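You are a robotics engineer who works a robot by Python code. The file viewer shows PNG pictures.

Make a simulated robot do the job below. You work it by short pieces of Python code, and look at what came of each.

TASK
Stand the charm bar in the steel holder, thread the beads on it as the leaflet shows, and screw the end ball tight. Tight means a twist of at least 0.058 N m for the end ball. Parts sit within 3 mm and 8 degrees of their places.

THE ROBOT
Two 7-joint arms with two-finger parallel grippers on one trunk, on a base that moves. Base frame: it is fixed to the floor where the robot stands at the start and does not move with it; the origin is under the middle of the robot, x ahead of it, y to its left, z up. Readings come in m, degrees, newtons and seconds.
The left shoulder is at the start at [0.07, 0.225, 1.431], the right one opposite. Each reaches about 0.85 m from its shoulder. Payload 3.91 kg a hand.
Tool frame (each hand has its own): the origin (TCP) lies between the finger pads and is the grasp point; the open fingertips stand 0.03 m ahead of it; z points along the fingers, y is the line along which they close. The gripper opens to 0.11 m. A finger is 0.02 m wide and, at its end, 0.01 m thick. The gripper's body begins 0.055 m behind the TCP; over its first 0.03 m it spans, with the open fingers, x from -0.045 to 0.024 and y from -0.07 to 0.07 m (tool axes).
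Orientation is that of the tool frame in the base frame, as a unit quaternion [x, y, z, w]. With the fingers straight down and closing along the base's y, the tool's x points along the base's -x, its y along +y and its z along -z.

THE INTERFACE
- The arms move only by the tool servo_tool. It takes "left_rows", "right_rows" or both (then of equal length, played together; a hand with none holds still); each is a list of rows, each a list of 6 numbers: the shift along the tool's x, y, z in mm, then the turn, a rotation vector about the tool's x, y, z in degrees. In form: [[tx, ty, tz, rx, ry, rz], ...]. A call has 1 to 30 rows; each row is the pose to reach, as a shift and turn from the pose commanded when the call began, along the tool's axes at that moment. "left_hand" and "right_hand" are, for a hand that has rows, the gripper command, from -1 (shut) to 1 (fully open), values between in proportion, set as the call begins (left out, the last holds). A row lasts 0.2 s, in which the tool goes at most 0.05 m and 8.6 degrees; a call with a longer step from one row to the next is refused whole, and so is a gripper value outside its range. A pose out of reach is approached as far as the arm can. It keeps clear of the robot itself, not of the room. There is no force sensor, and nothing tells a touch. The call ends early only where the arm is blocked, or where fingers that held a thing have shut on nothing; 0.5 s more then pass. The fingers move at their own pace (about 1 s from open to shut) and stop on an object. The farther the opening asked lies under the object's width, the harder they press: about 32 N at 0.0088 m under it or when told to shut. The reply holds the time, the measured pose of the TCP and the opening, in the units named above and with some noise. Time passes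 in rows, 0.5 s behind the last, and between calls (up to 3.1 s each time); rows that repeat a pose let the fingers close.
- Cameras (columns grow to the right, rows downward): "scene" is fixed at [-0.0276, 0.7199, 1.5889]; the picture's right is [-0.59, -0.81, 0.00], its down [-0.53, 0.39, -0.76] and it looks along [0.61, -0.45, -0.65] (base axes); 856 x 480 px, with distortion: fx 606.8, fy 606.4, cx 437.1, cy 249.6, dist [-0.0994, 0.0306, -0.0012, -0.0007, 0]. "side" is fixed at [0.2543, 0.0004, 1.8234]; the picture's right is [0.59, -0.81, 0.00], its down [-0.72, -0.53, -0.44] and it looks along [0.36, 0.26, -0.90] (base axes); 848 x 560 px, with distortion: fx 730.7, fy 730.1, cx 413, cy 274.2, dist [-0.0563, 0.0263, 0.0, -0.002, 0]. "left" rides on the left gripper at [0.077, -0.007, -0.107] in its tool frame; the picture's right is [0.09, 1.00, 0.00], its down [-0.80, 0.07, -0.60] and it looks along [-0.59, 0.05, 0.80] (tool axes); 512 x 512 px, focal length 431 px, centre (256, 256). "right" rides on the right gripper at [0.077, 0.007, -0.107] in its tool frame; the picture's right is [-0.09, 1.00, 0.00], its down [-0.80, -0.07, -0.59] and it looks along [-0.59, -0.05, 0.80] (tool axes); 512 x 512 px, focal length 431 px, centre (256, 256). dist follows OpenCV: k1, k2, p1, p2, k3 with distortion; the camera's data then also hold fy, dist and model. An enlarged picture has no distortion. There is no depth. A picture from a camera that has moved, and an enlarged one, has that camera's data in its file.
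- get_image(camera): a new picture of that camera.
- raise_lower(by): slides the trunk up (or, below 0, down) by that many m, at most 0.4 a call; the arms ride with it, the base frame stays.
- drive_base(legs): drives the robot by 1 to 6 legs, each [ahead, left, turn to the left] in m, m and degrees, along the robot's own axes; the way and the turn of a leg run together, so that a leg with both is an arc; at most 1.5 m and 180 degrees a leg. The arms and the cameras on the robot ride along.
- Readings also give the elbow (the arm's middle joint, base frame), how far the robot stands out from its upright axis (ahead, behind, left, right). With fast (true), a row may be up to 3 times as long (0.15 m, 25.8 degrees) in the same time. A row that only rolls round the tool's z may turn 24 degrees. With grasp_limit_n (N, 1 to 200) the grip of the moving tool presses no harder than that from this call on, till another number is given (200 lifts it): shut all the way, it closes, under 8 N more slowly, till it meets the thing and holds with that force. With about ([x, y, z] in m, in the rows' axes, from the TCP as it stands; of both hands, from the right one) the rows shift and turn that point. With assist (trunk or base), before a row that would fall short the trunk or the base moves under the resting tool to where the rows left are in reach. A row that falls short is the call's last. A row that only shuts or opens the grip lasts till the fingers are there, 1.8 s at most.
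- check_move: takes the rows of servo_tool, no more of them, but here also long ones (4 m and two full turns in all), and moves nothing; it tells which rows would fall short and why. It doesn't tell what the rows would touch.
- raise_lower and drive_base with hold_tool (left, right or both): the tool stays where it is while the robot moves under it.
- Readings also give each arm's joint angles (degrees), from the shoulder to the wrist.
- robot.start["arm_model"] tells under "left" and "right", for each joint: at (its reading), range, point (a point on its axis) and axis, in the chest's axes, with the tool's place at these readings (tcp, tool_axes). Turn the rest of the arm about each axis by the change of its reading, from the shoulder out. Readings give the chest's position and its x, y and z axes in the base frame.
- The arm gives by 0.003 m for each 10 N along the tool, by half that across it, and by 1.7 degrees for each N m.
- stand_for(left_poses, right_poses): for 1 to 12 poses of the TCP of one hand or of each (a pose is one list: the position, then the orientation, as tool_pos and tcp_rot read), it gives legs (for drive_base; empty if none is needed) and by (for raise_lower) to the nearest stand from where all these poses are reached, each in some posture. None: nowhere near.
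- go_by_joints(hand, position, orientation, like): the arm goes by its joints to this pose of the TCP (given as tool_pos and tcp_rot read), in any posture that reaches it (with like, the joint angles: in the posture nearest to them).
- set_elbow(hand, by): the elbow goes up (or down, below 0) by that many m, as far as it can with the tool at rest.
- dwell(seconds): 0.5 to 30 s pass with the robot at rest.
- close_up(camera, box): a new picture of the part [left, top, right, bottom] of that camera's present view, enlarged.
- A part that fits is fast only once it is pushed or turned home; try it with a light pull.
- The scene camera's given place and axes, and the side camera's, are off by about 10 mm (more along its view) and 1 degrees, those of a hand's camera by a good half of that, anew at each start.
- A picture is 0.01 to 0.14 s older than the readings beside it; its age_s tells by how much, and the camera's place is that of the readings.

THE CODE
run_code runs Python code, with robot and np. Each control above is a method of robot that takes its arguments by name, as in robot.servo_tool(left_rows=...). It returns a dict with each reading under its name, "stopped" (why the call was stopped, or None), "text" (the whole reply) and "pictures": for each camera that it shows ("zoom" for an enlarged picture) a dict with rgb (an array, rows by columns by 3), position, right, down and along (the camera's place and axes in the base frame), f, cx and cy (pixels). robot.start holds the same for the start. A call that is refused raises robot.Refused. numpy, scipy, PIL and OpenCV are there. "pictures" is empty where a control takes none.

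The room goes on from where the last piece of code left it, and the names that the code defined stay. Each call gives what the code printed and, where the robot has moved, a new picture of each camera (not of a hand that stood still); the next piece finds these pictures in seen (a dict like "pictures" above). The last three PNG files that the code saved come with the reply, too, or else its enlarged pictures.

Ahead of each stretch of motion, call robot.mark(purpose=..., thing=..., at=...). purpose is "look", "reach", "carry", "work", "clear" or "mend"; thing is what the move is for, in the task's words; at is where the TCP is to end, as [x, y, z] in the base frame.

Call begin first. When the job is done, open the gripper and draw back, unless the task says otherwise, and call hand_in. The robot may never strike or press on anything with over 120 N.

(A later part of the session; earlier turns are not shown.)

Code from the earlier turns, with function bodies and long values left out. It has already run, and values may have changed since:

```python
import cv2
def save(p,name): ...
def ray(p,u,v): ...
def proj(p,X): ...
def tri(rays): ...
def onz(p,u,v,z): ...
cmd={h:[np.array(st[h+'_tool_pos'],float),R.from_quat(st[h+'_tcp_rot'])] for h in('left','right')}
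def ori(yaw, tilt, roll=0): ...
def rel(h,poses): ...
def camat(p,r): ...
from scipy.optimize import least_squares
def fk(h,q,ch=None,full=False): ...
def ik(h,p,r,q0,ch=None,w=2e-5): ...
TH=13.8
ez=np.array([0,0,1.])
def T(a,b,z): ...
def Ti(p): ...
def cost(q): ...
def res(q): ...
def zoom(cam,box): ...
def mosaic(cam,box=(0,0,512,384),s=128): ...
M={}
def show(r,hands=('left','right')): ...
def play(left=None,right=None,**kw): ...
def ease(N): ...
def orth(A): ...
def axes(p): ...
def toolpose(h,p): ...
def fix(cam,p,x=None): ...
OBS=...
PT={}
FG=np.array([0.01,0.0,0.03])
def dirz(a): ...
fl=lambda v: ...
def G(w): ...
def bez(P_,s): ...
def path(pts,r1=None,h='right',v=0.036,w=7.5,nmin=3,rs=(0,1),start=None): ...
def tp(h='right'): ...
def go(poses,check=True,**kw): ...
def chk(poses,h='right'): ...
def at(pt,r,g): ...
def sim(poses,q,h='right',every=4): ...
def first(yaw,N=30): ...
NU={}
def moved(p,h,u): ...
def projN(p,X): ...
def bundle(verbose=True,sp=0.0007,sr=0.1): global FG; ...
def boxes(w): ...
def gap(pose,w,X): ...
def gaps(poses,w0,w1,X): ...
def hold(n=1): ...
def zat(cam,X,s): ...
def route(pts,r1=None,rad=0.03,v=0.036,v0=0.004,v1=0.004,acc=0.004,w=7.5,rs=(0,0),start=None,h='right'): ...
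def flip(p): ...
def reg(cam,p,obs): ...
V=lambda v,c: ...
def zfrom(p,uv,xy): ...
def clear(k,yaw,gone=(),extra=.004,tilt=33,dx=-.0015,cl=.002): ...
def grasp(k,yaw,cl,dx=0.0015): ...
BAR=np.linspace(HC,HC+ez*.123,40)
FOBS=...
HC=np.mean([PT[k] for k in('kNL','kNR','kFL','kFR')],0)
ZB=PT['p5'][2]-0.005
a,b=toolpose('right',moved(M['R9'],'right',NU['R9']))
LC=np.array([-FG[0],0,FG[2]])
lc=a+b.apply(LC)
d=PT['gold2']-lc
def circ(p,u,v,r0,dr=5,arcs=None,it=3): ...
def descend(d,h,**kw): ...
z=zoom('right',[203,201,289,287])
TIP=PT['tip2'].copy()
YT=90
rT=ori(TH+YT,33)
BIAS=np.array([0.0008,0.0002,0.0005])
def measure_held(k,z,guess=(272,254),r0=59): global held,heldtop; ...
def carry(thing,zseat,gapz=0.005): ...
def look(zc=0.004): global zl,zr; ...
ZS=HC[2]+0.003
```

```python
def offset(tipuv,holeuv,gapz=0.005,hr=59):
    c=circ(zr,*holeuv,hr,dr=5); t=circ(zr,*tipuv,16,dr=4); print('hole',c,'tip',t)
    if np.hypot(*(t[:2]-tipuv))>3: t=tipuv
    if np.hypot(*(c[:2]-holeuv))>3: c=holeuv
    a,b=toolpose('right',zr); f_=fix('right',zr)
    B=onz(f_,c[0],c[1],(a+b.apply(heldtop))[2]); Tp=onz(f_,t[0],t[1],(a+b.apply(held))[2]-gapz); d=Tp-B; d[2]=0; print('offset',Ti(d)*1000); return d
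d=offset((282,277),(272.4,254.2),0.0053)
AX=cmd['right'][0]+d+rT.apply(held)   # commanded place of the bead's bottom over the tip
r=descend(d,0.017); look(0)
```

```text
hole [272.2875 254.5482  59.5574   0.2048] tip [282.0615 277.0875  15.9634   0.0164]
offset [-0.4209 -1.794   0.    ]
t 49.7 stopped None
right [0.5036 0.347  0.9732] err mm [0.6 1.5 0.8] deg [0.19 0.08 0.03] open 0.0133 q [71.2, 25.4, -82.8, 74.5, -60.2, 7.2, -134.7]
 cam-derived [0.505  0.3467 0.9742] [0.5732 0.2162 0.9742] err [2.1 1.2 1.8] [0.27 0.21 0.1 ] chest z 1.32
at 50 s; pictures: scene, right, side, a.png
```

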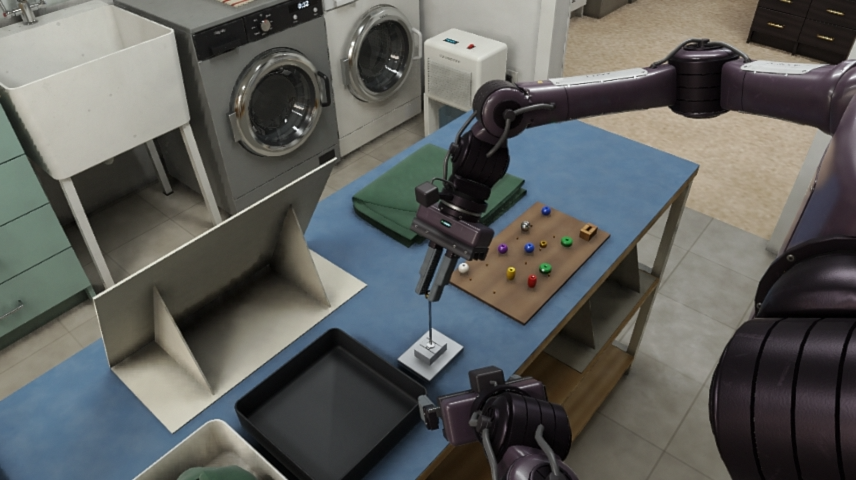

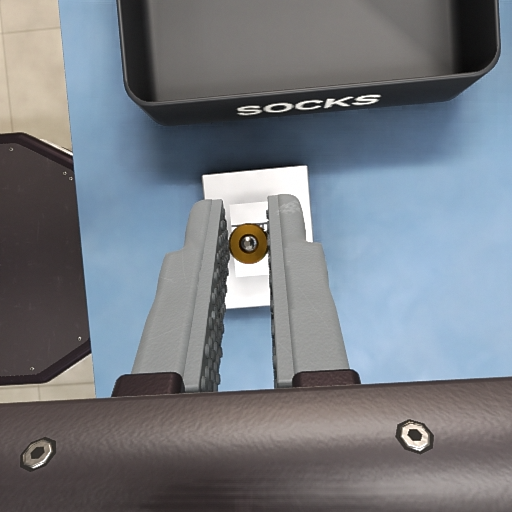

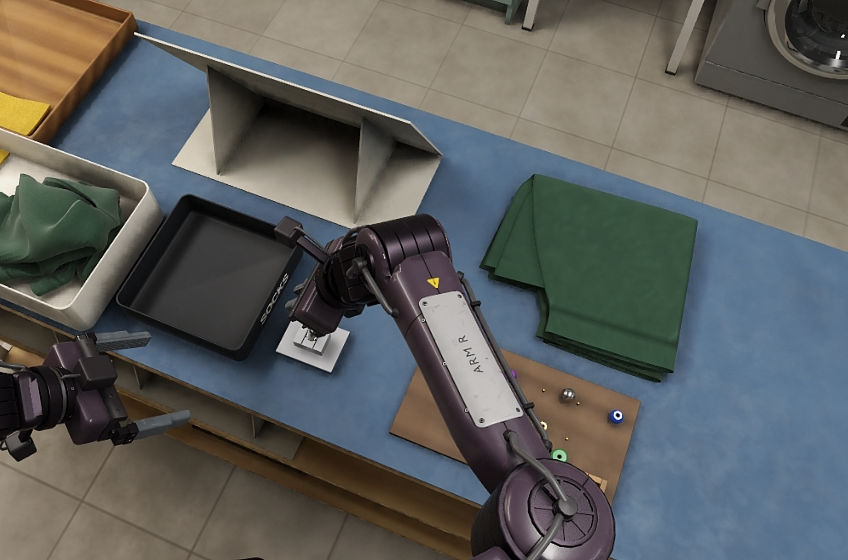

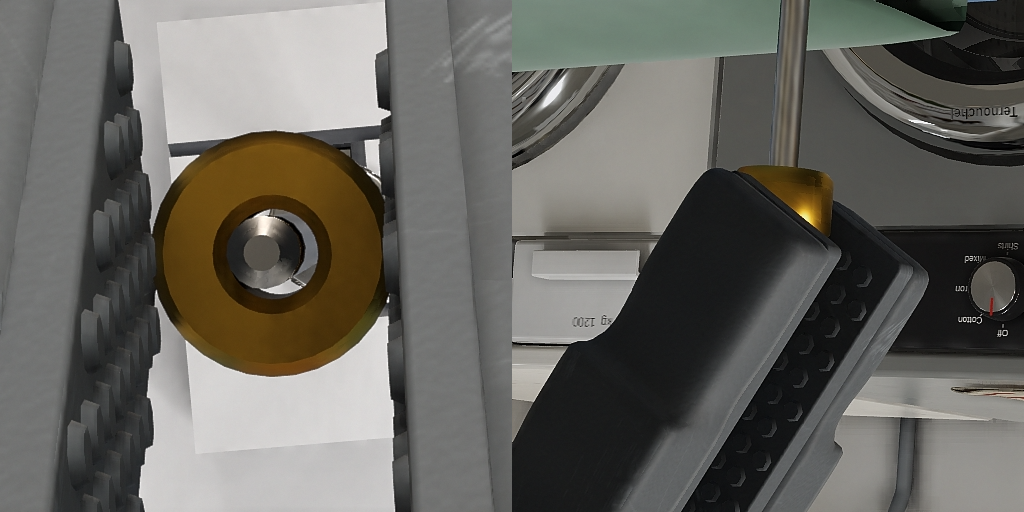

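```python
p0=cmd['right'][0]; d=T(-0.0004,0,0); AX=AX+d; AX[2]-=0.0053; print('bias',(TIP-AX)*1000); BIAS=TIP-AX
r=go(route([p0+d-ez*0.006,p0+d-ez*0.108],rad=0.002,v=0.013,v0=0.003,v1=0.002,acc=0.002))
look(-0.113)
```

```text
bias [1.1693 2.138  0.8   ]
t 52.8 stopped None
right [0.5027 0.346  0.8654] err mm [0.1 0.6 1. ] deg [ 0.12 -0.14 -0.12] open 0.0133 q [63.4, 19.4, -88.8, 60.8, -50.1, 8.6, -143.5]
 cam-derived [0.502  0.3455 0.8658] [0.5699 0.2158 0.8658] err [-0.6  0.   1.4] [ 0.24 -0.01 -0.14] chest z 1.32
at 53 s; pictures: scene, right, side, a.png
```

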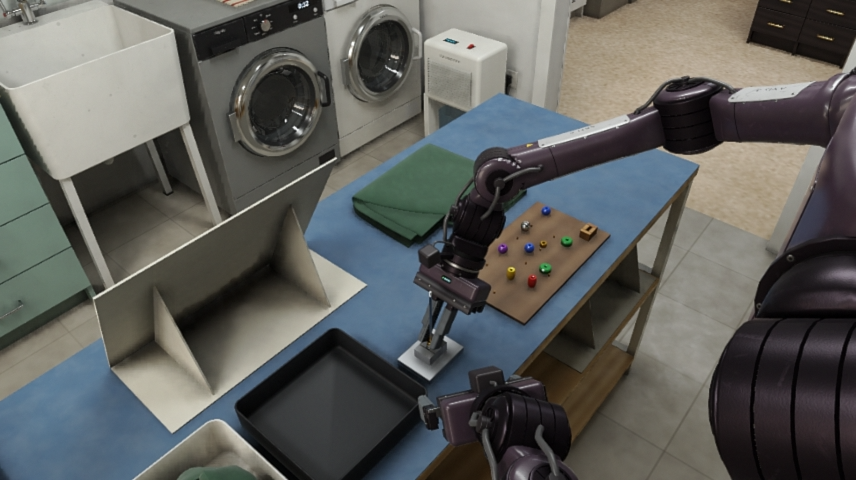

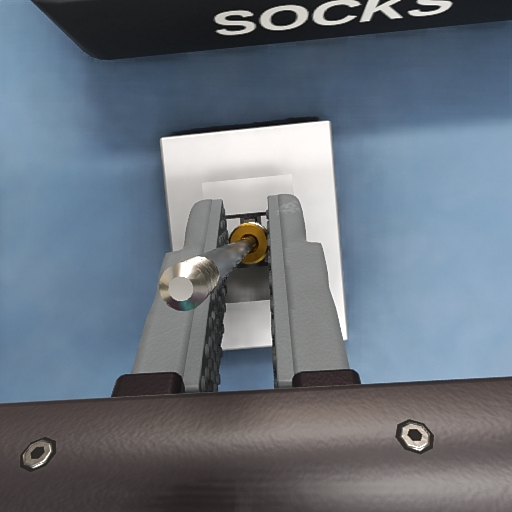

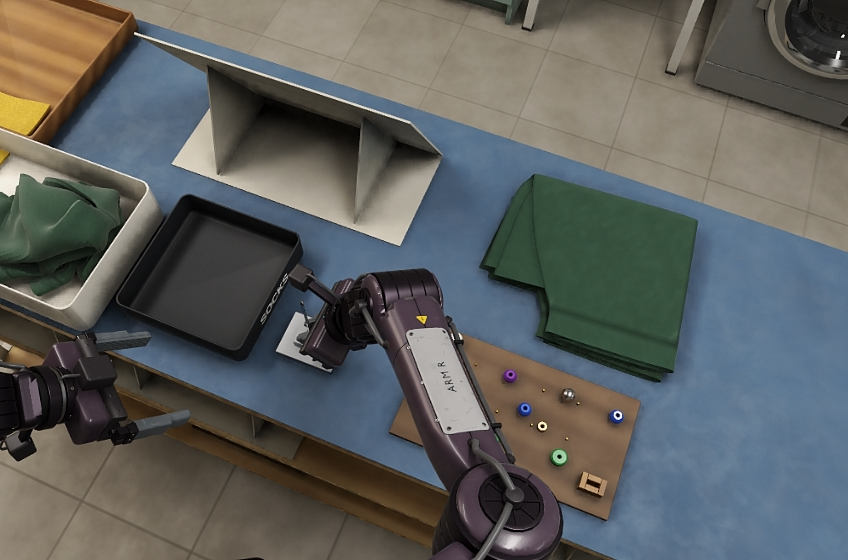

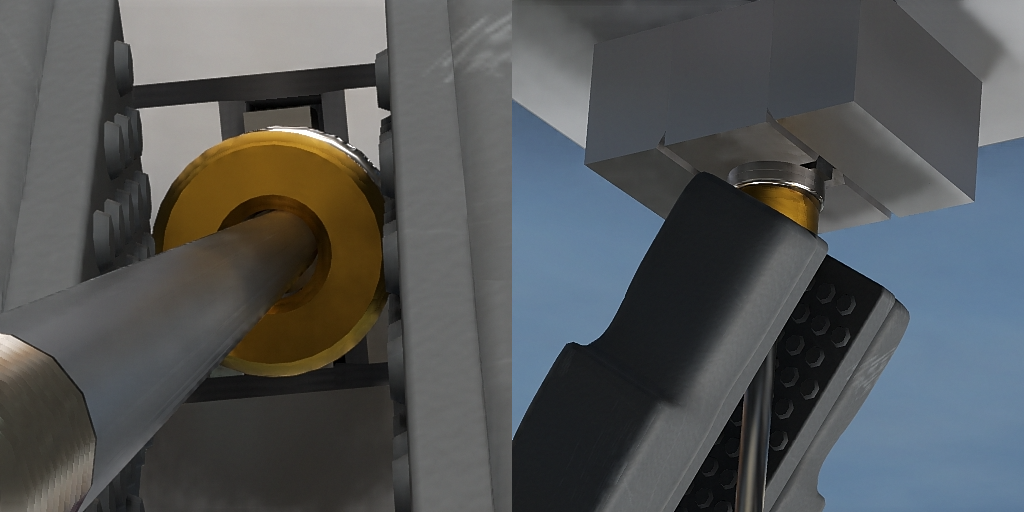

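```python
DRIFT=T(0.0004,0.0007,0)/0.12
def release_reach(prev,k,thing,yaw,w,cl,hov=0.009):
    global zr,cur
    p0=cmd['right'][0]; w1=p0-dirz(TH+YT)*0.06+ez*max(0,min(0.03,0.895-p0[2]))
    pg,rg_=grasp(k,yaw,cl); pg=pg-np.array([0.0008,-0.0002,0.0005]); cur=(k,yaw,cl,hov)
    a=route([w1,pg+ez*0.055,pg+ez*hov],rg_,rad=[(0.03,0.05),(0.08,0.03)],rs=(0.04,0.02)); gaps(a,w,w,BAR)
    c=chk(a); assert c.startswith('every'),c
    robot.mark(purpose='clear',thing=prev,at=fl(w1))
    go(hold(),check=False,right_hand=G(w))
    robot.mark(purpose='reach',thing=thing,at=fl(pg))
    r=go(a,check=False)
    zr=zoom('right',[203,201,289,287]); zl=zat('left',HC+ez*0.065,200); save(np.hstack([zr['rgb'],flip(zl)]),'a.png')
    print('expected hole',proj(fix('right',zr),PT[k]+ez*.0005)); return r
r=release_reach('gold bead','blue1','blue bead',70,0.030,0.002)
```

```text
gaps [13, 13, 16, 28, 46, 68, 93, 123, 155, 187, 216, 242, 265, 283, 296, 299, 297, 297]
t 54.1 stopped None
right [0.5019 0.3451 0.8649] err mm [-0.7 -0.3  0.5] deg [ 0.01 -0.05 -0.18] open 0.0304 q [63.3, 19.5, -88.9, 60.8, -50.2, 8.7, -143.5]
 cam-derived [0.5028 0.3461 0.8639] [0.5708 0.2161 0.8639] err [ 0.2  0.6 -0.5] [ 0.1   0.18 -0.13] chest z 1.32
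t 58.8 stopped None
right [0.5987 0.0393 0.8471] err mm [ 0.8  1.  -0.5] deg [ 0.07 -0.1   0.25] open 0.0304 q [60.0, 48.7, -87.3, 55.9, -47.3, 24.7, -151.9]
 cam-derived [0.6003 0.0397 0.8482] [ 0.5925 -0.1046  0.8482] err [2.4 1.5 0.6] [ 0.21 -0.07  0.22] chest z 1.3198
expected hole [251.9922 280.0907]
at 59 s; pictures: scene, right, side, a.png
```

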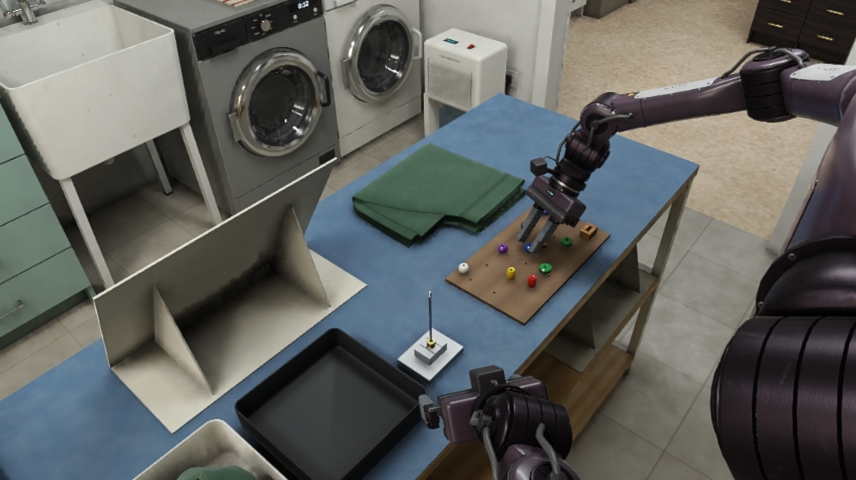

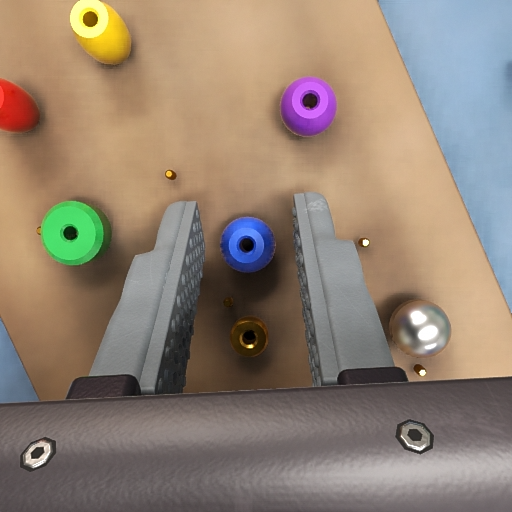

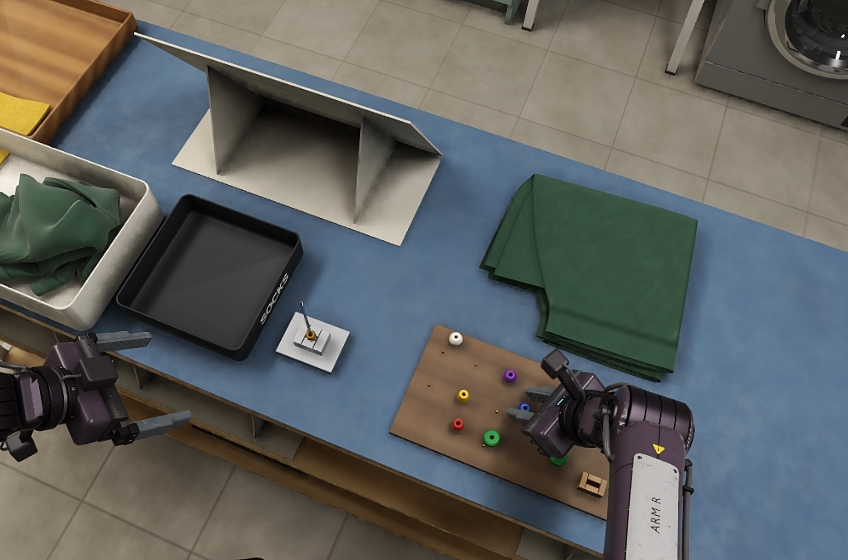

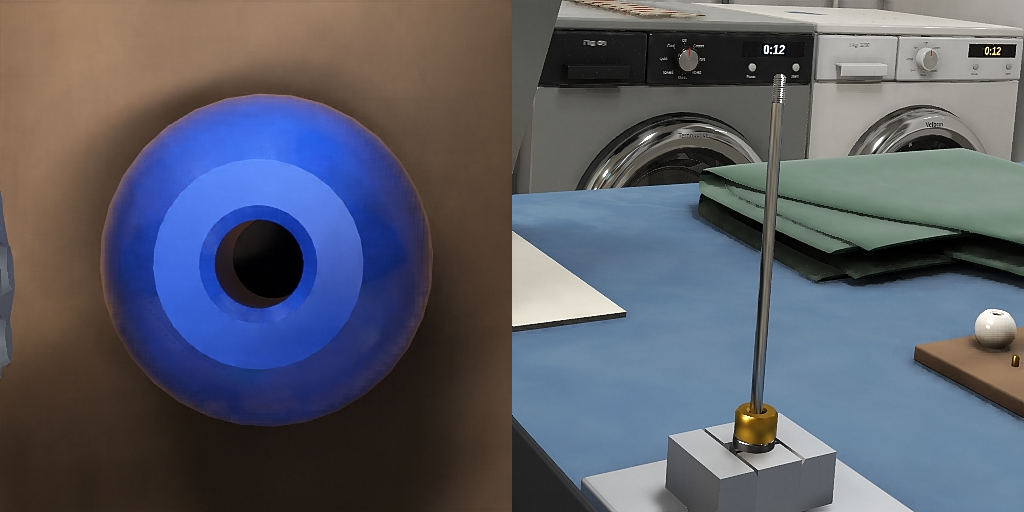

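```python
def pick(holeuv,hr=58,force=12,dx=0.0015):
    global zr
    k,yaw,cl,hov=cur
    c=circ(zr,*holeuv,hr,dr=5); print('hole',c)
    if np.hypot(*(c[:2]-holeuv))>4: c=holeuv
    a,b=toolpose('right',zr); X=onz(fix('right',zr),c[0],c[1],PT[k][2]+.0005)
    d=X-(a+b.apply(LC))-dirz(TH+yaw)*dx; d[2]=0; print('corr',Ti(d)*1000); assert np.linalg.norm(d)<0.004
    descend(d,hov,check=False)
    r=go(hold(),check=False,right_hand=-1,grasp_limit_n=force)
    zr=zoom('right',[203,201,289,287]); save(zr,'a.png'); return r
r=pick((258,264))
```

```text
hole [258.2314 264.3086  59.0322   0.2293]
corr [-1.3028 -0.6736  0.    ]
t 59.9 stopped None
right [0.5969 0.0368 0.8383] err mm [ 0.1 -0.5 -0.3] deg [ 0.07 -0.06  0.1 ] open 0.0304 q [59.2, 48.1, -87.6, 54.7, -46.4, 25.2, -152.4]
 cam-derived [0.5963 0.0369 0.8402] [ 0.5879 -0.1064  0.8402] err [-0.6 -0.4  1.6] [ 0.22 -0.04  0.19] chest z 1.3198
t 61.8 stopped None
right [0.5972 0.0373 0.838 ] err mm [ 0.4  0.  -0.6] deg [0.1  0.12 0.06] open 0.0177 q [59.2, 48.0, -87.6, 54.5, -46.4, 25.2, -152.2]
 cam-derived [0.5966 0.0374 0.8398] [ 0.5883 -0.106   0.8398] err [-0.2  0.1  1.2] [0.22 0.04 0.05] chest z 1.3198
at 62 s; pictures: scene, right, side, a.png
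```

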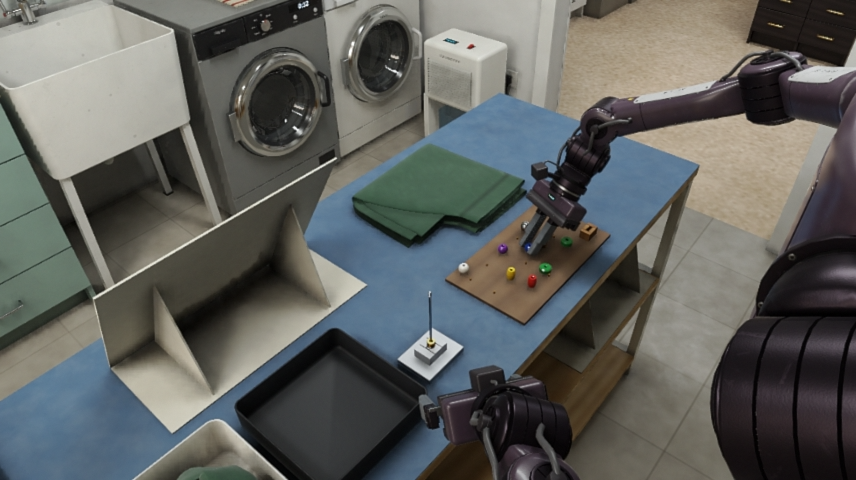

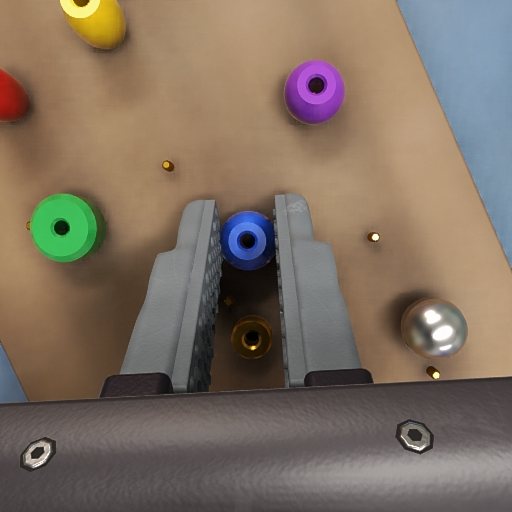

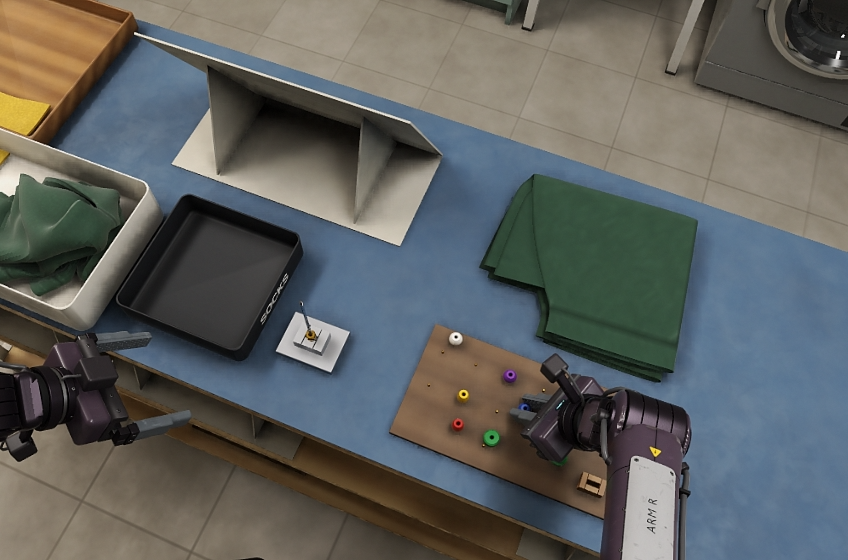

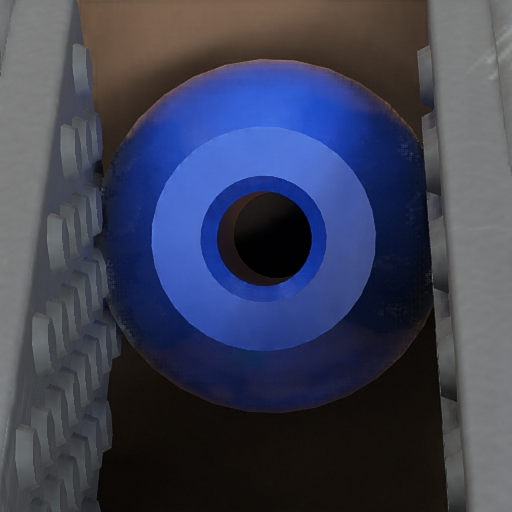

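```python
measure_held('blue1',zr,(263.5,238.5),62.5)
ZS=HC[2]+0.003+0.0095
r=carry('blue bead',ZS)
```

```text
hole [263.5265 238.9469  63.0409   0.1964] held [-9.1575 -0.0032 30.8712]
19
t 66.1 stopped None
right [0.5027 0.3473 0.9892] err mm [-0.1  2.8  0.2] deg [-0.14  0.02  0.11] open 0.0177 q [73.6, 26.1, -83.7, 76.6, -60.7, 8.1, -132.2]
 cam-derived [0.5024 0.348  0.9899] [0.5709 0.2181 0.9899] err [-0.5  3.5  0.9] [0.13 0.11 0.14] chest z 1.3203
at 66 s; pictures: scene, right, side, a.png
```

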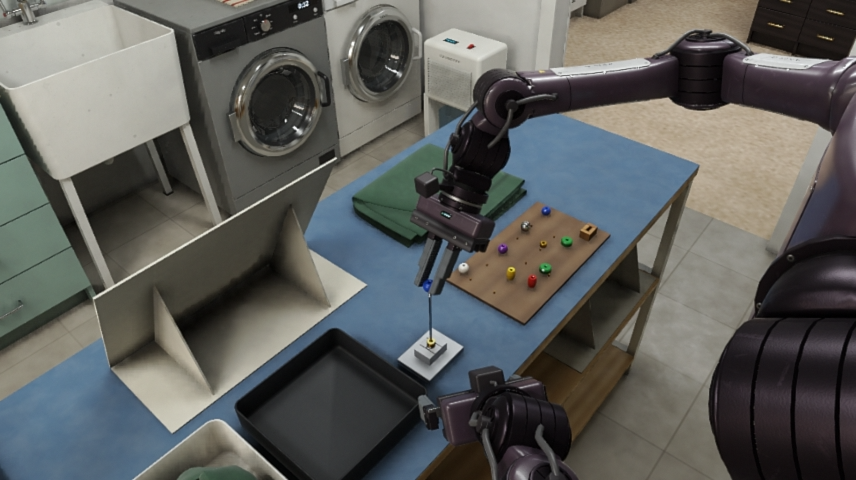

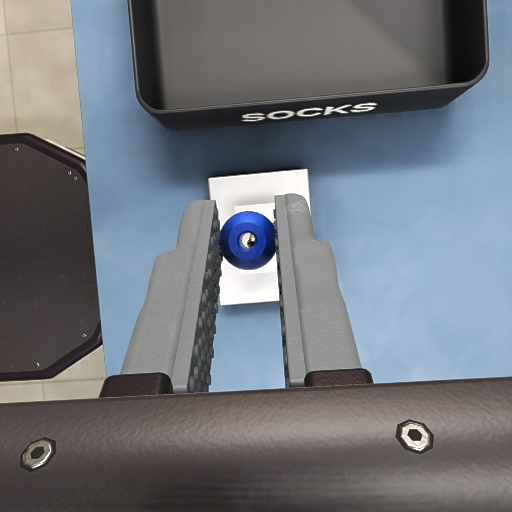

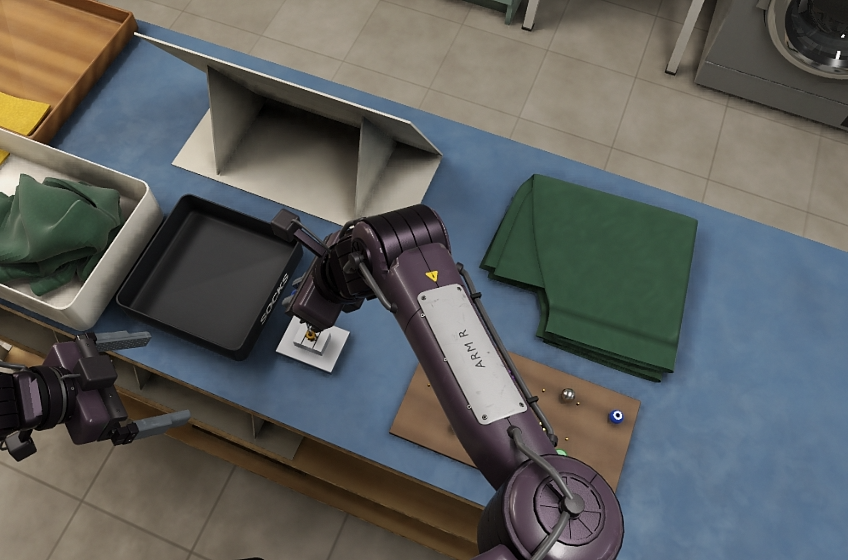

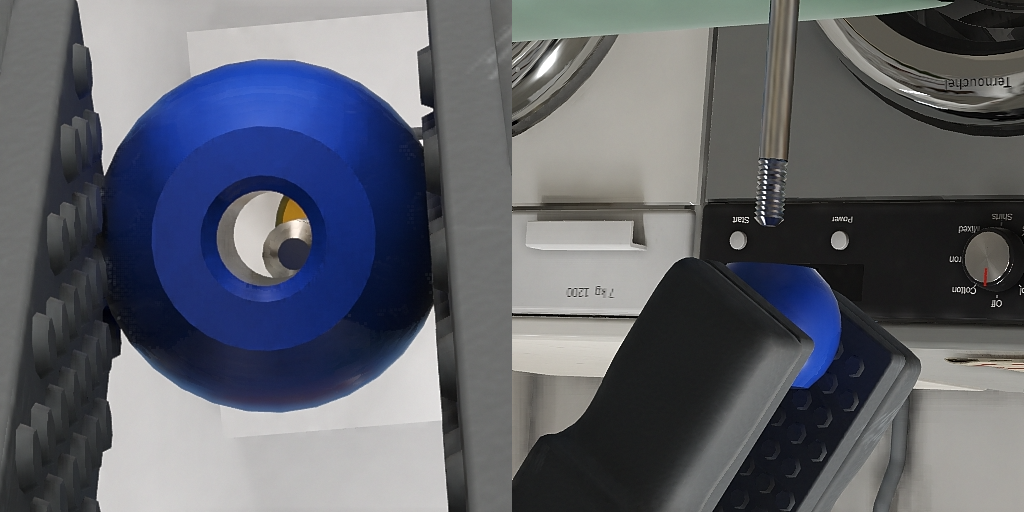

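```python
d=offset((294,254),(263.5,238.9),0.005,63)
r=descend(d*0.85,0.022); look(-0.004)
```

```text
hole [263.5817 238.7474  63.0876   0.2391] tip [293.8305 253.8133  15.9719   0.2541]
offset [ 0.4668 -1.3591  0.    ]
t 69.0 stopped None
right [0.5029 0.3439 0.9671] err mm [-0.6  0.5  0.1] deg [-0.07  0.1   0.13] open 0.0177 q [71.8, 25.8, -85.0, 74.9, -58.7, 7.9, -134.1]
 cam-derived [0.503  0.3432 0.9673] [0.5703 0.2133 0.9673] err [-0.5 -0.2  0.3] [-0.08  0.03  0.11] chest z 1.3203
at 69 s; pictures: scene, right, side, a.png
```

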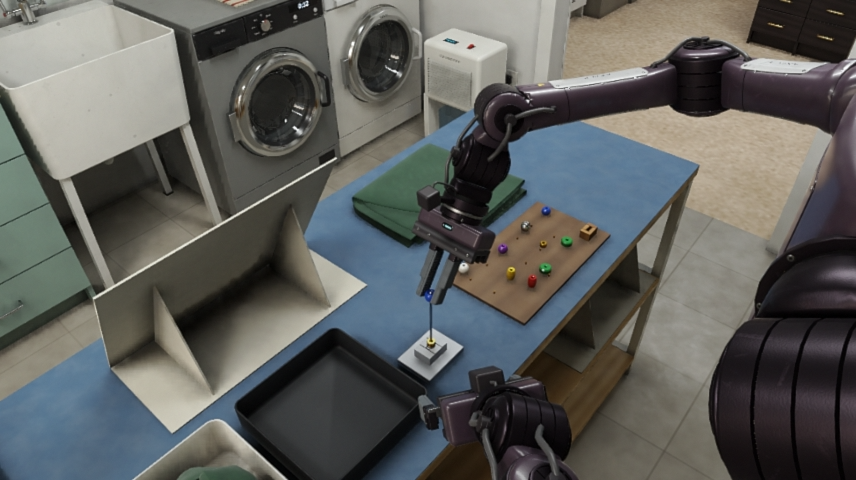

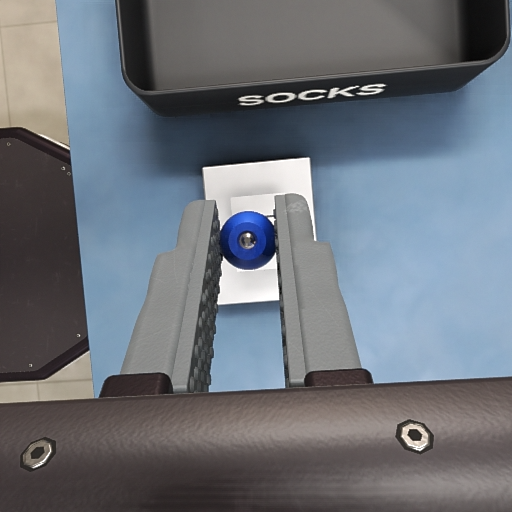

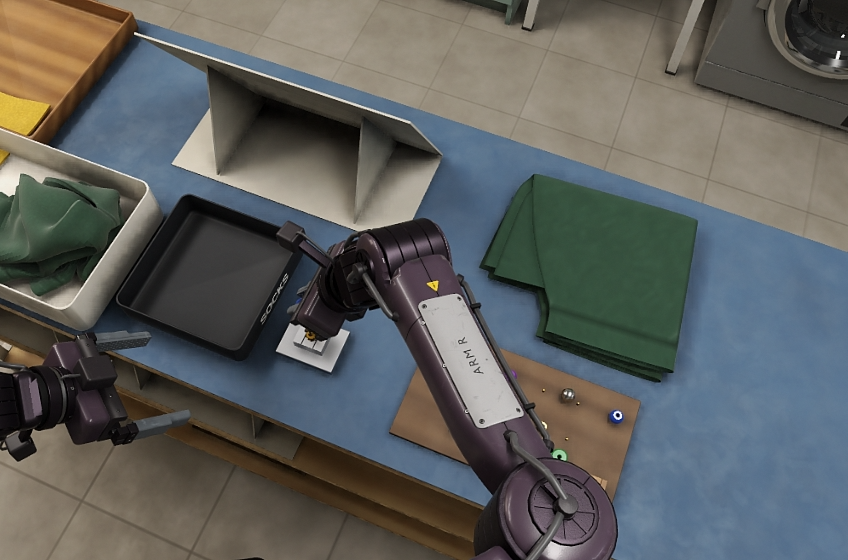

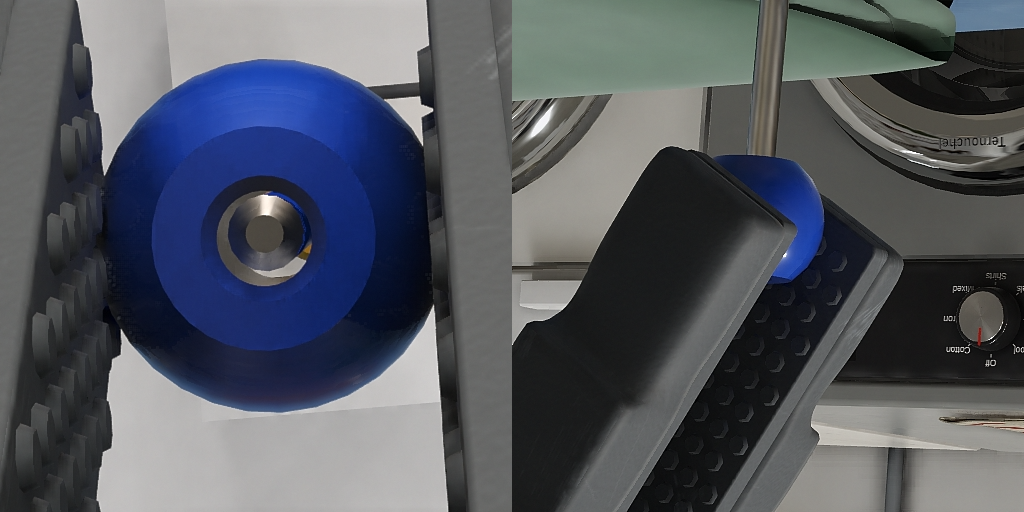

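```python
BIAS=np.array([-0.0002,0.0005,0.0005])
def down_to(zseat,clr=0.001,d=None,pre=0.012):
    p0=cmd['right'][0]; c=HC.copy(); c[2]=zseat+clr; end=at(c,rT,held)-BIAS
    w=end.copy(); w[2]=p0[2]-min(pre,(p0[2]-end[2])/2); print('shift',Ti(end-p0)*1000)
    r=go(route([w,end],rad=0.004,v=0.013,v0=0.003,v1=0.002,acc=0.002),check=False); look(zseat+0.004-TIP[2]); return r
r=down_to(ZS)
```

```text
shift [  1.312    2.6412 -93.0071]
t 71.8 stopped None
right [0.5038 0.3472 0.8732] err mm [-0.3  0.9 -0.8] deg [-0.25 -0.03 -0.08] open 0.0177 q [65.1, 19.7, -90.2, 62.0, -50.2, 9.2, -141.5]
 cam-derived [0.5035 0.3466 0.8742] [0.5717 0.2165 0.8742] err [-0.6  0.3  0.1] [-0.3  -0.02 -0.2 ] chest z 1.3203
at 72 s; pictures: scene, right, side, a.png
```

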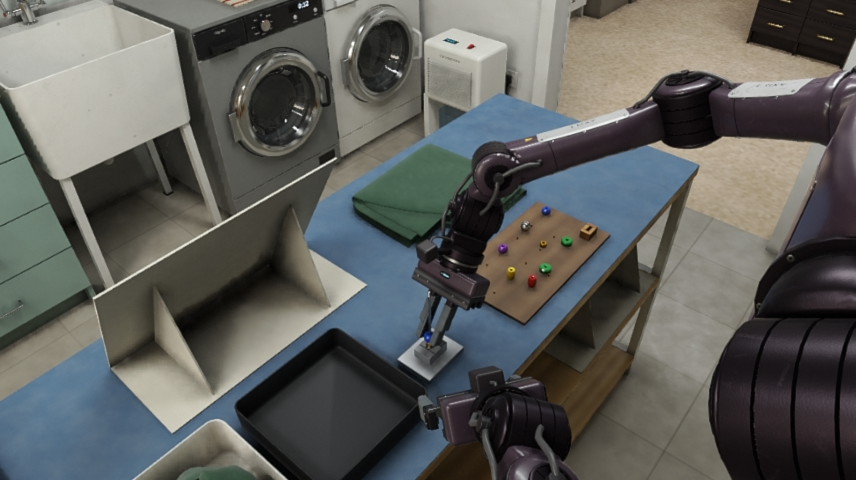

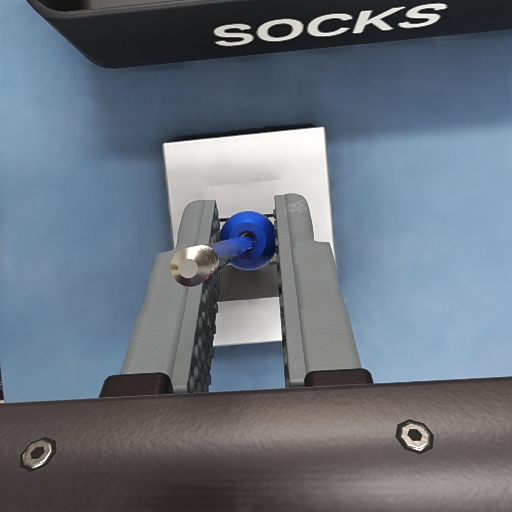

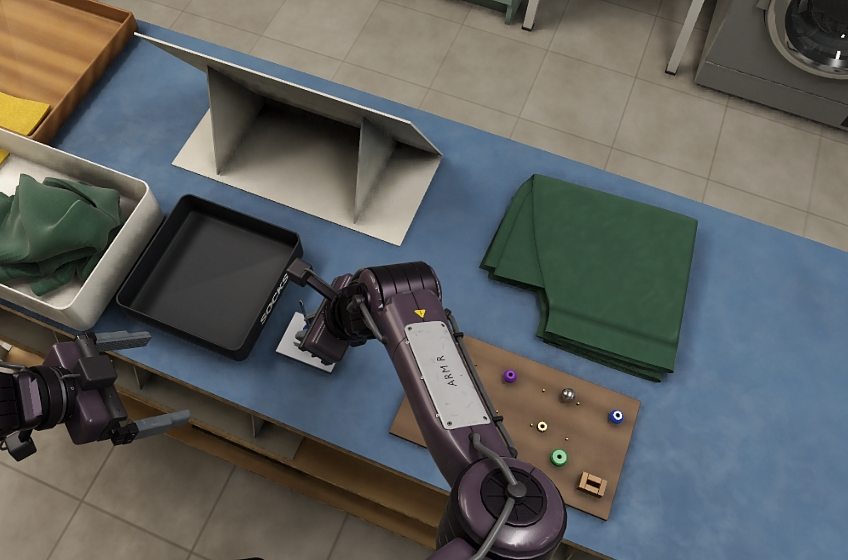

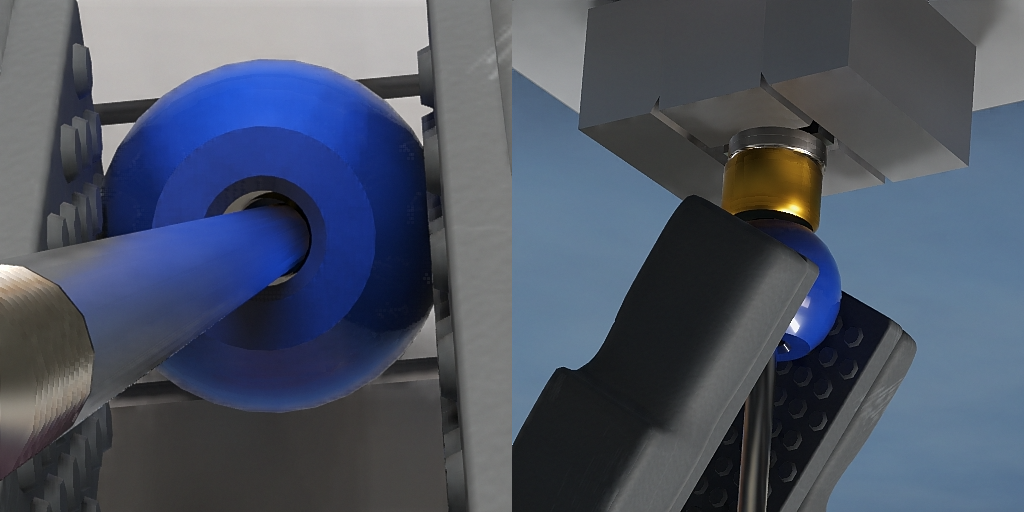

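```python
r=release_reach('blue bead','green2','green bead',40,0.033,0.0018)
```

```text
gaps [16, 16, 20, 33, 53, 76, 104, 135, 168, 201, 235, 267, 296, 320, 338, 350, 353, 353, 353]
t 72.6 stopped None
right [0.5043 0.347  0.8733] err mm [ 0.2  0.7 -0.7] deg [-0.32 -0.12 -0.11] open 0.0327 q [65.2, 19.6, -90.2, 61.8, -50.3, 9.3, -141.5]
 cam-derived [0.5039 0.3466 0.8743] [0.572  0.2164 0.8743] err [-0.2  0.3  0.2] [-0.34  0.03 -0.2 ] chest z 1.3203
t 77.3 stopped None
right [ 0.5655 -0.0358  0.8479] err mm [ 0.5 -0.3  0.5] deg [-0.05  0.13  0.15] open 0.0327 q [46.4, 68.5, -80.4, 80.0, -28.7, 9.0, -122.8]
 cam-derived [ 0.5659 -0.0355  0.8482] [ 0.541  -0.1695  0.8482] err [ 0.9 -0.   0.7] [0.11 0.17 0.27] chest z 1.3192
expected hole [281.3217 245.6767]
at 77 s; pictures: scene, right, side, a.png
```

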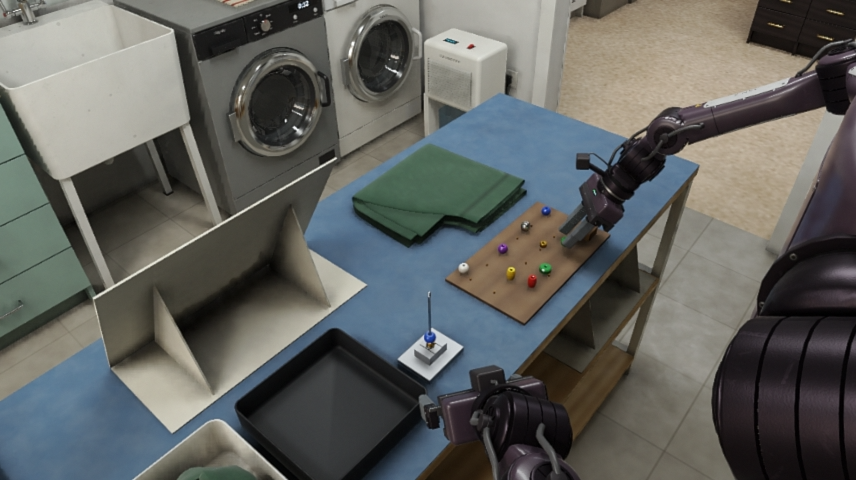

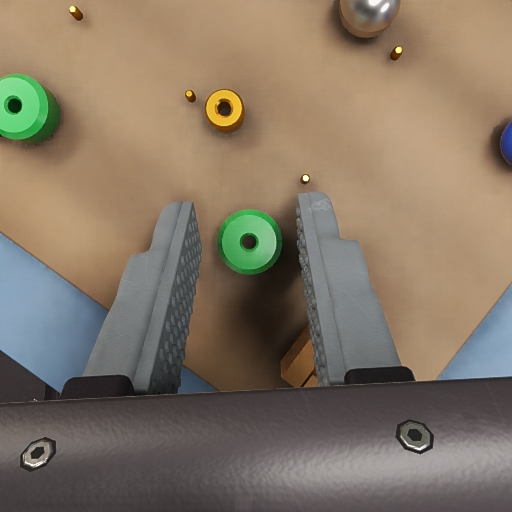

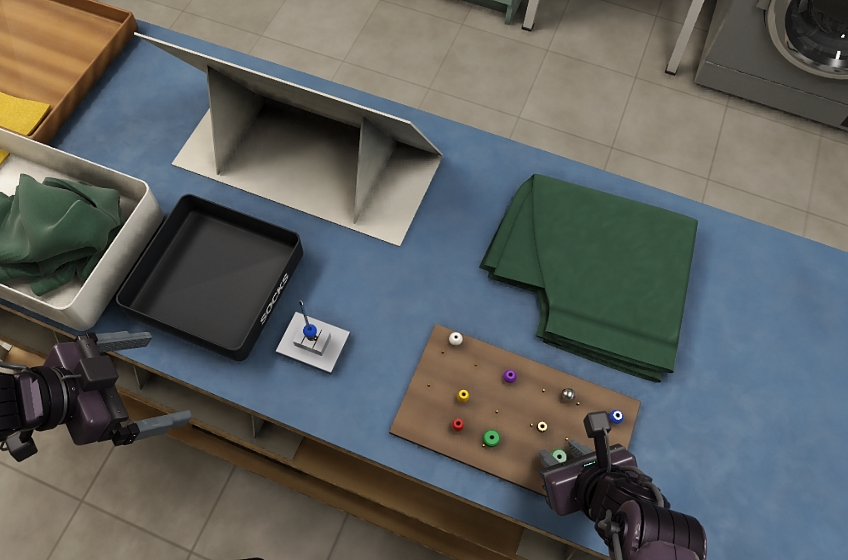

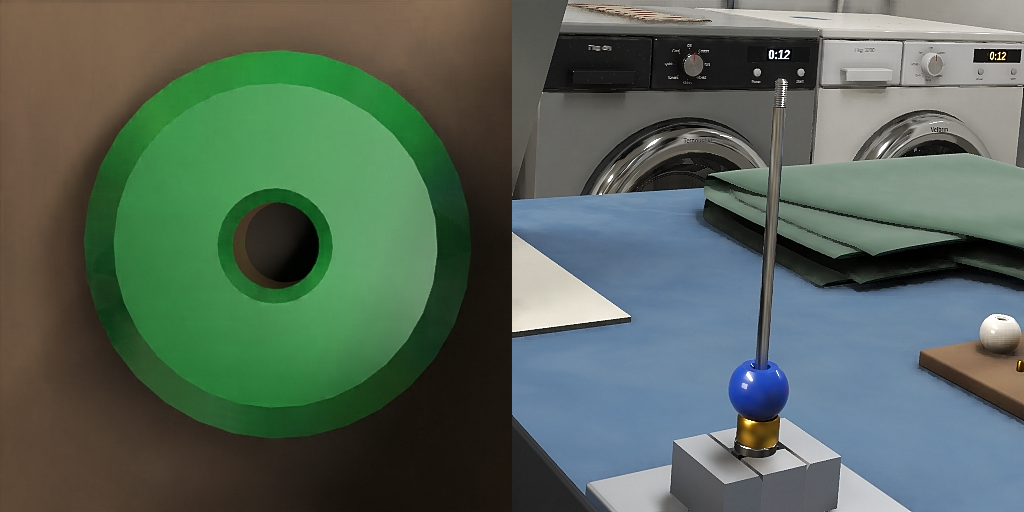

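```python
def find_tip():
    global TIP
    rays=[]; ims=[]
    for cam,ref,zc,s in(('scene',M['S9t'],.07,80),('side',M['D9'],.06,92)):
        z=zat(cam,HC0+ez*zc,s); u,v=proj(fix(cam,ref),PT['tip2']); iu,iv=int(u),int(v)
        tpl=ref['rgb'][iv-10:iv+18,iu-14:iu+16]; ou,ov=int(round(z['cx']-ref['cx'])),int(round(z['cy']-ref['cy']))
        win=z['rgb'][iv+ov-40:iv+ov+48,iu+ou-44:iu+ou+46]
        m=cv2.matchTemplate(cv2.resize(win,None,fx=3,fy=3,interpolation=cv2.INTER_CUBIC),cv2.resize(tpl,None,fx=3,fy=3,interpolation=cv2.INTER_CUBIC),cv2.TM_CCOEFF_NORMED); _,sc,_,loc=cv2.minMaxLoc(m)
        du,dv=loc[0]/3-30,loc[1]/3-30; print(cam,round(sc,2),du,dv); assert sc>0.7
        rays.append(ray(fix(cam,z),u+ou+du,v+ov+dv))
    X,e=tri(rays); TIP=X.copy(); TIP[2]=PT['tip2'][2]; print('tip vs holder',(Ti(X)-Ti(HC))*1000,e)
HC0=HC.copy()
r=pick((275.5,245.5),57)
find_tip()
```

```text
hole [275.1157 246.0143  57.4754   0.2329]
corr [-0.2318  0.0402  0.    ]
t 78.4 stopped None
right [ 0.5649 -0.0353  0.8385] err mm [0.1 0.2 0.1] deg [0.13 0.1  0.07] open 0.0327 q [45.8, 67.4, -80.7, 78.4, -27.8, 9.4, -123.3]
 cam-derived [ 0.5665 -0.035   0.8389] [ 0.5418 -0.1691  0.8389] err [1.8 0.5 0.5] [0.21 0.13 0.16] chest z 1.3192
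t 80.1 stopped None
right [ 0.5645 -0.0352  0.8385] err mm [-0.3  0.3  0.1] deg [-0.01  0.19 -0.09] open 0.0222 q [45.6, 67.5, -80.6, 78.6, -27.7, 9.1, -122.9]
 cam-derived [ 0.5662 -0.0349  0.8389] [ 0.5415 -0.169   0.8389] err [1.4 0.6 0.5] [ 0.17  0.16 -0.22] chest z 1.3192
scene 0.98 -2.333333333333332 1.3333333333333321
side 0.95 -2.666666666666668 -1.6666666666666679
tip vs holder [  0.1527   0.4923 123.7733] [0.0, 0.0]
at 80 s; pictures: scene, right, side, a.png
```

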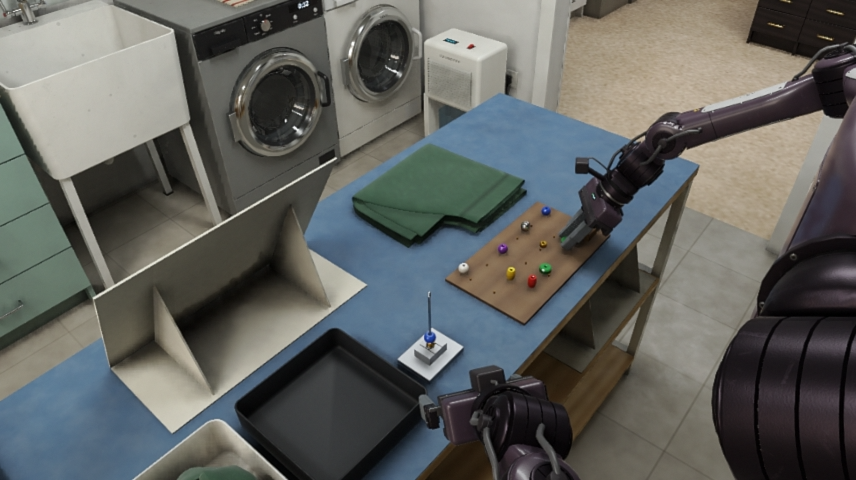

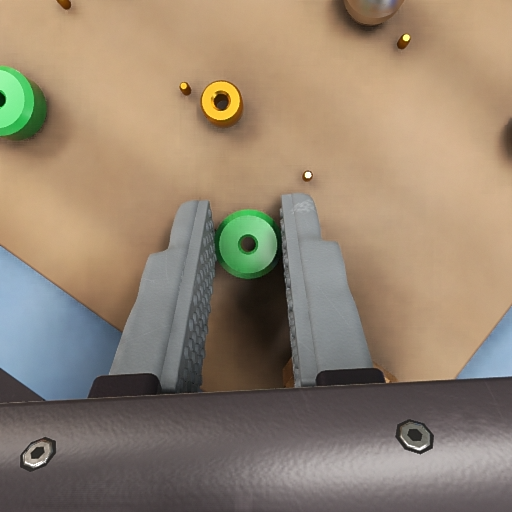

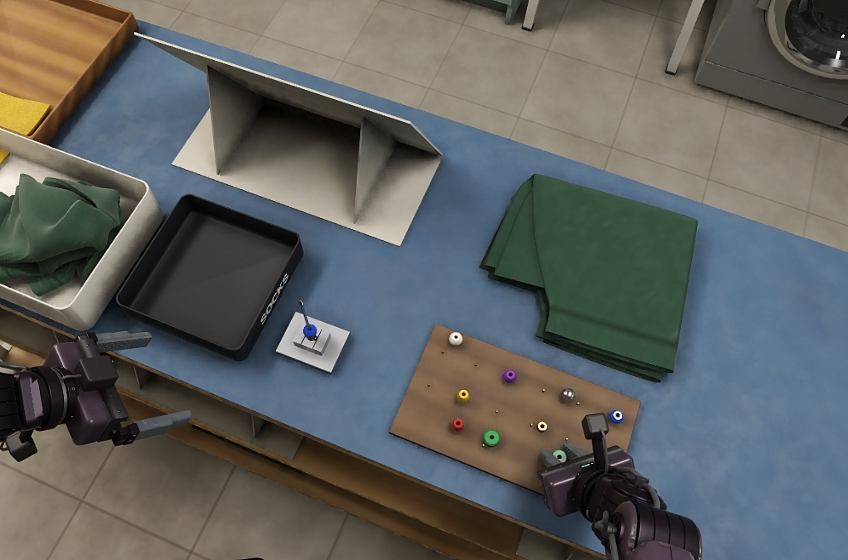

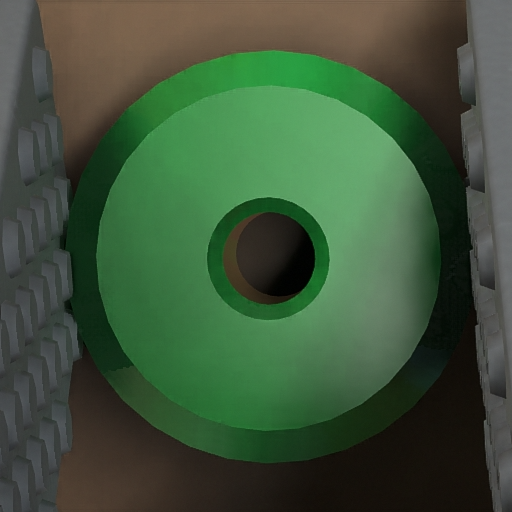

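```python
def carry(thing,zseat,gapz=0.005):
    p0=cmd['right'][0]; top=at(TIP+ez*gapz,rT,held)-BIAS
    w1=p0+ez*0.07; w2=top+ez*0.025; u=(w2-w1); u[2]=0; u/=np.linalg.norm(u)
    for acc in(0.002,0.0023,0.0026,0.003):
        a=route([w1,w2-u*0.09,w2,top],rT,rad=[(0.04,0.06),(0.1,0.045),(0.045,0.017)],acc=acc,v0=0.005,v1=0.0015,rs=(0.03,0.025))
        if len(a)<=30: break
    print(len(a))
    robot.mark(purpose='carry',thing=thing,at=fl(top+ez*(zseat-TIP[2]-gapz)))
    r=go(a); look(); return r
measure_held('green2',zr,(268,258.5),61)
ZS=HC[2]+0.003+0.009+0.016
r=carry('green bead',ZS)
```

```text
hole [268.2864 258.802   61.1884   0.2074] held [-9.9793 -0.0264 30.0652]
28
t 86.6 stopped None
right [0.5039 0.3502 0.9895] err mm [-0.   2.3  0.4] deg [ 0.01  0.13 -0.21] open 0.0222 q [72.6, 25.5, -82.2, 75.8, -61.6, 7.1, -132.8]
 cam-derived [0.5042 0.3494 0.9904] [0.573  0.219  0.9904] err [0.3 1.5 1.3] [ 0.15  0.15 -0.23] chest z 1.3207
at 87 s; pictures: scene, right, side, a.png
```

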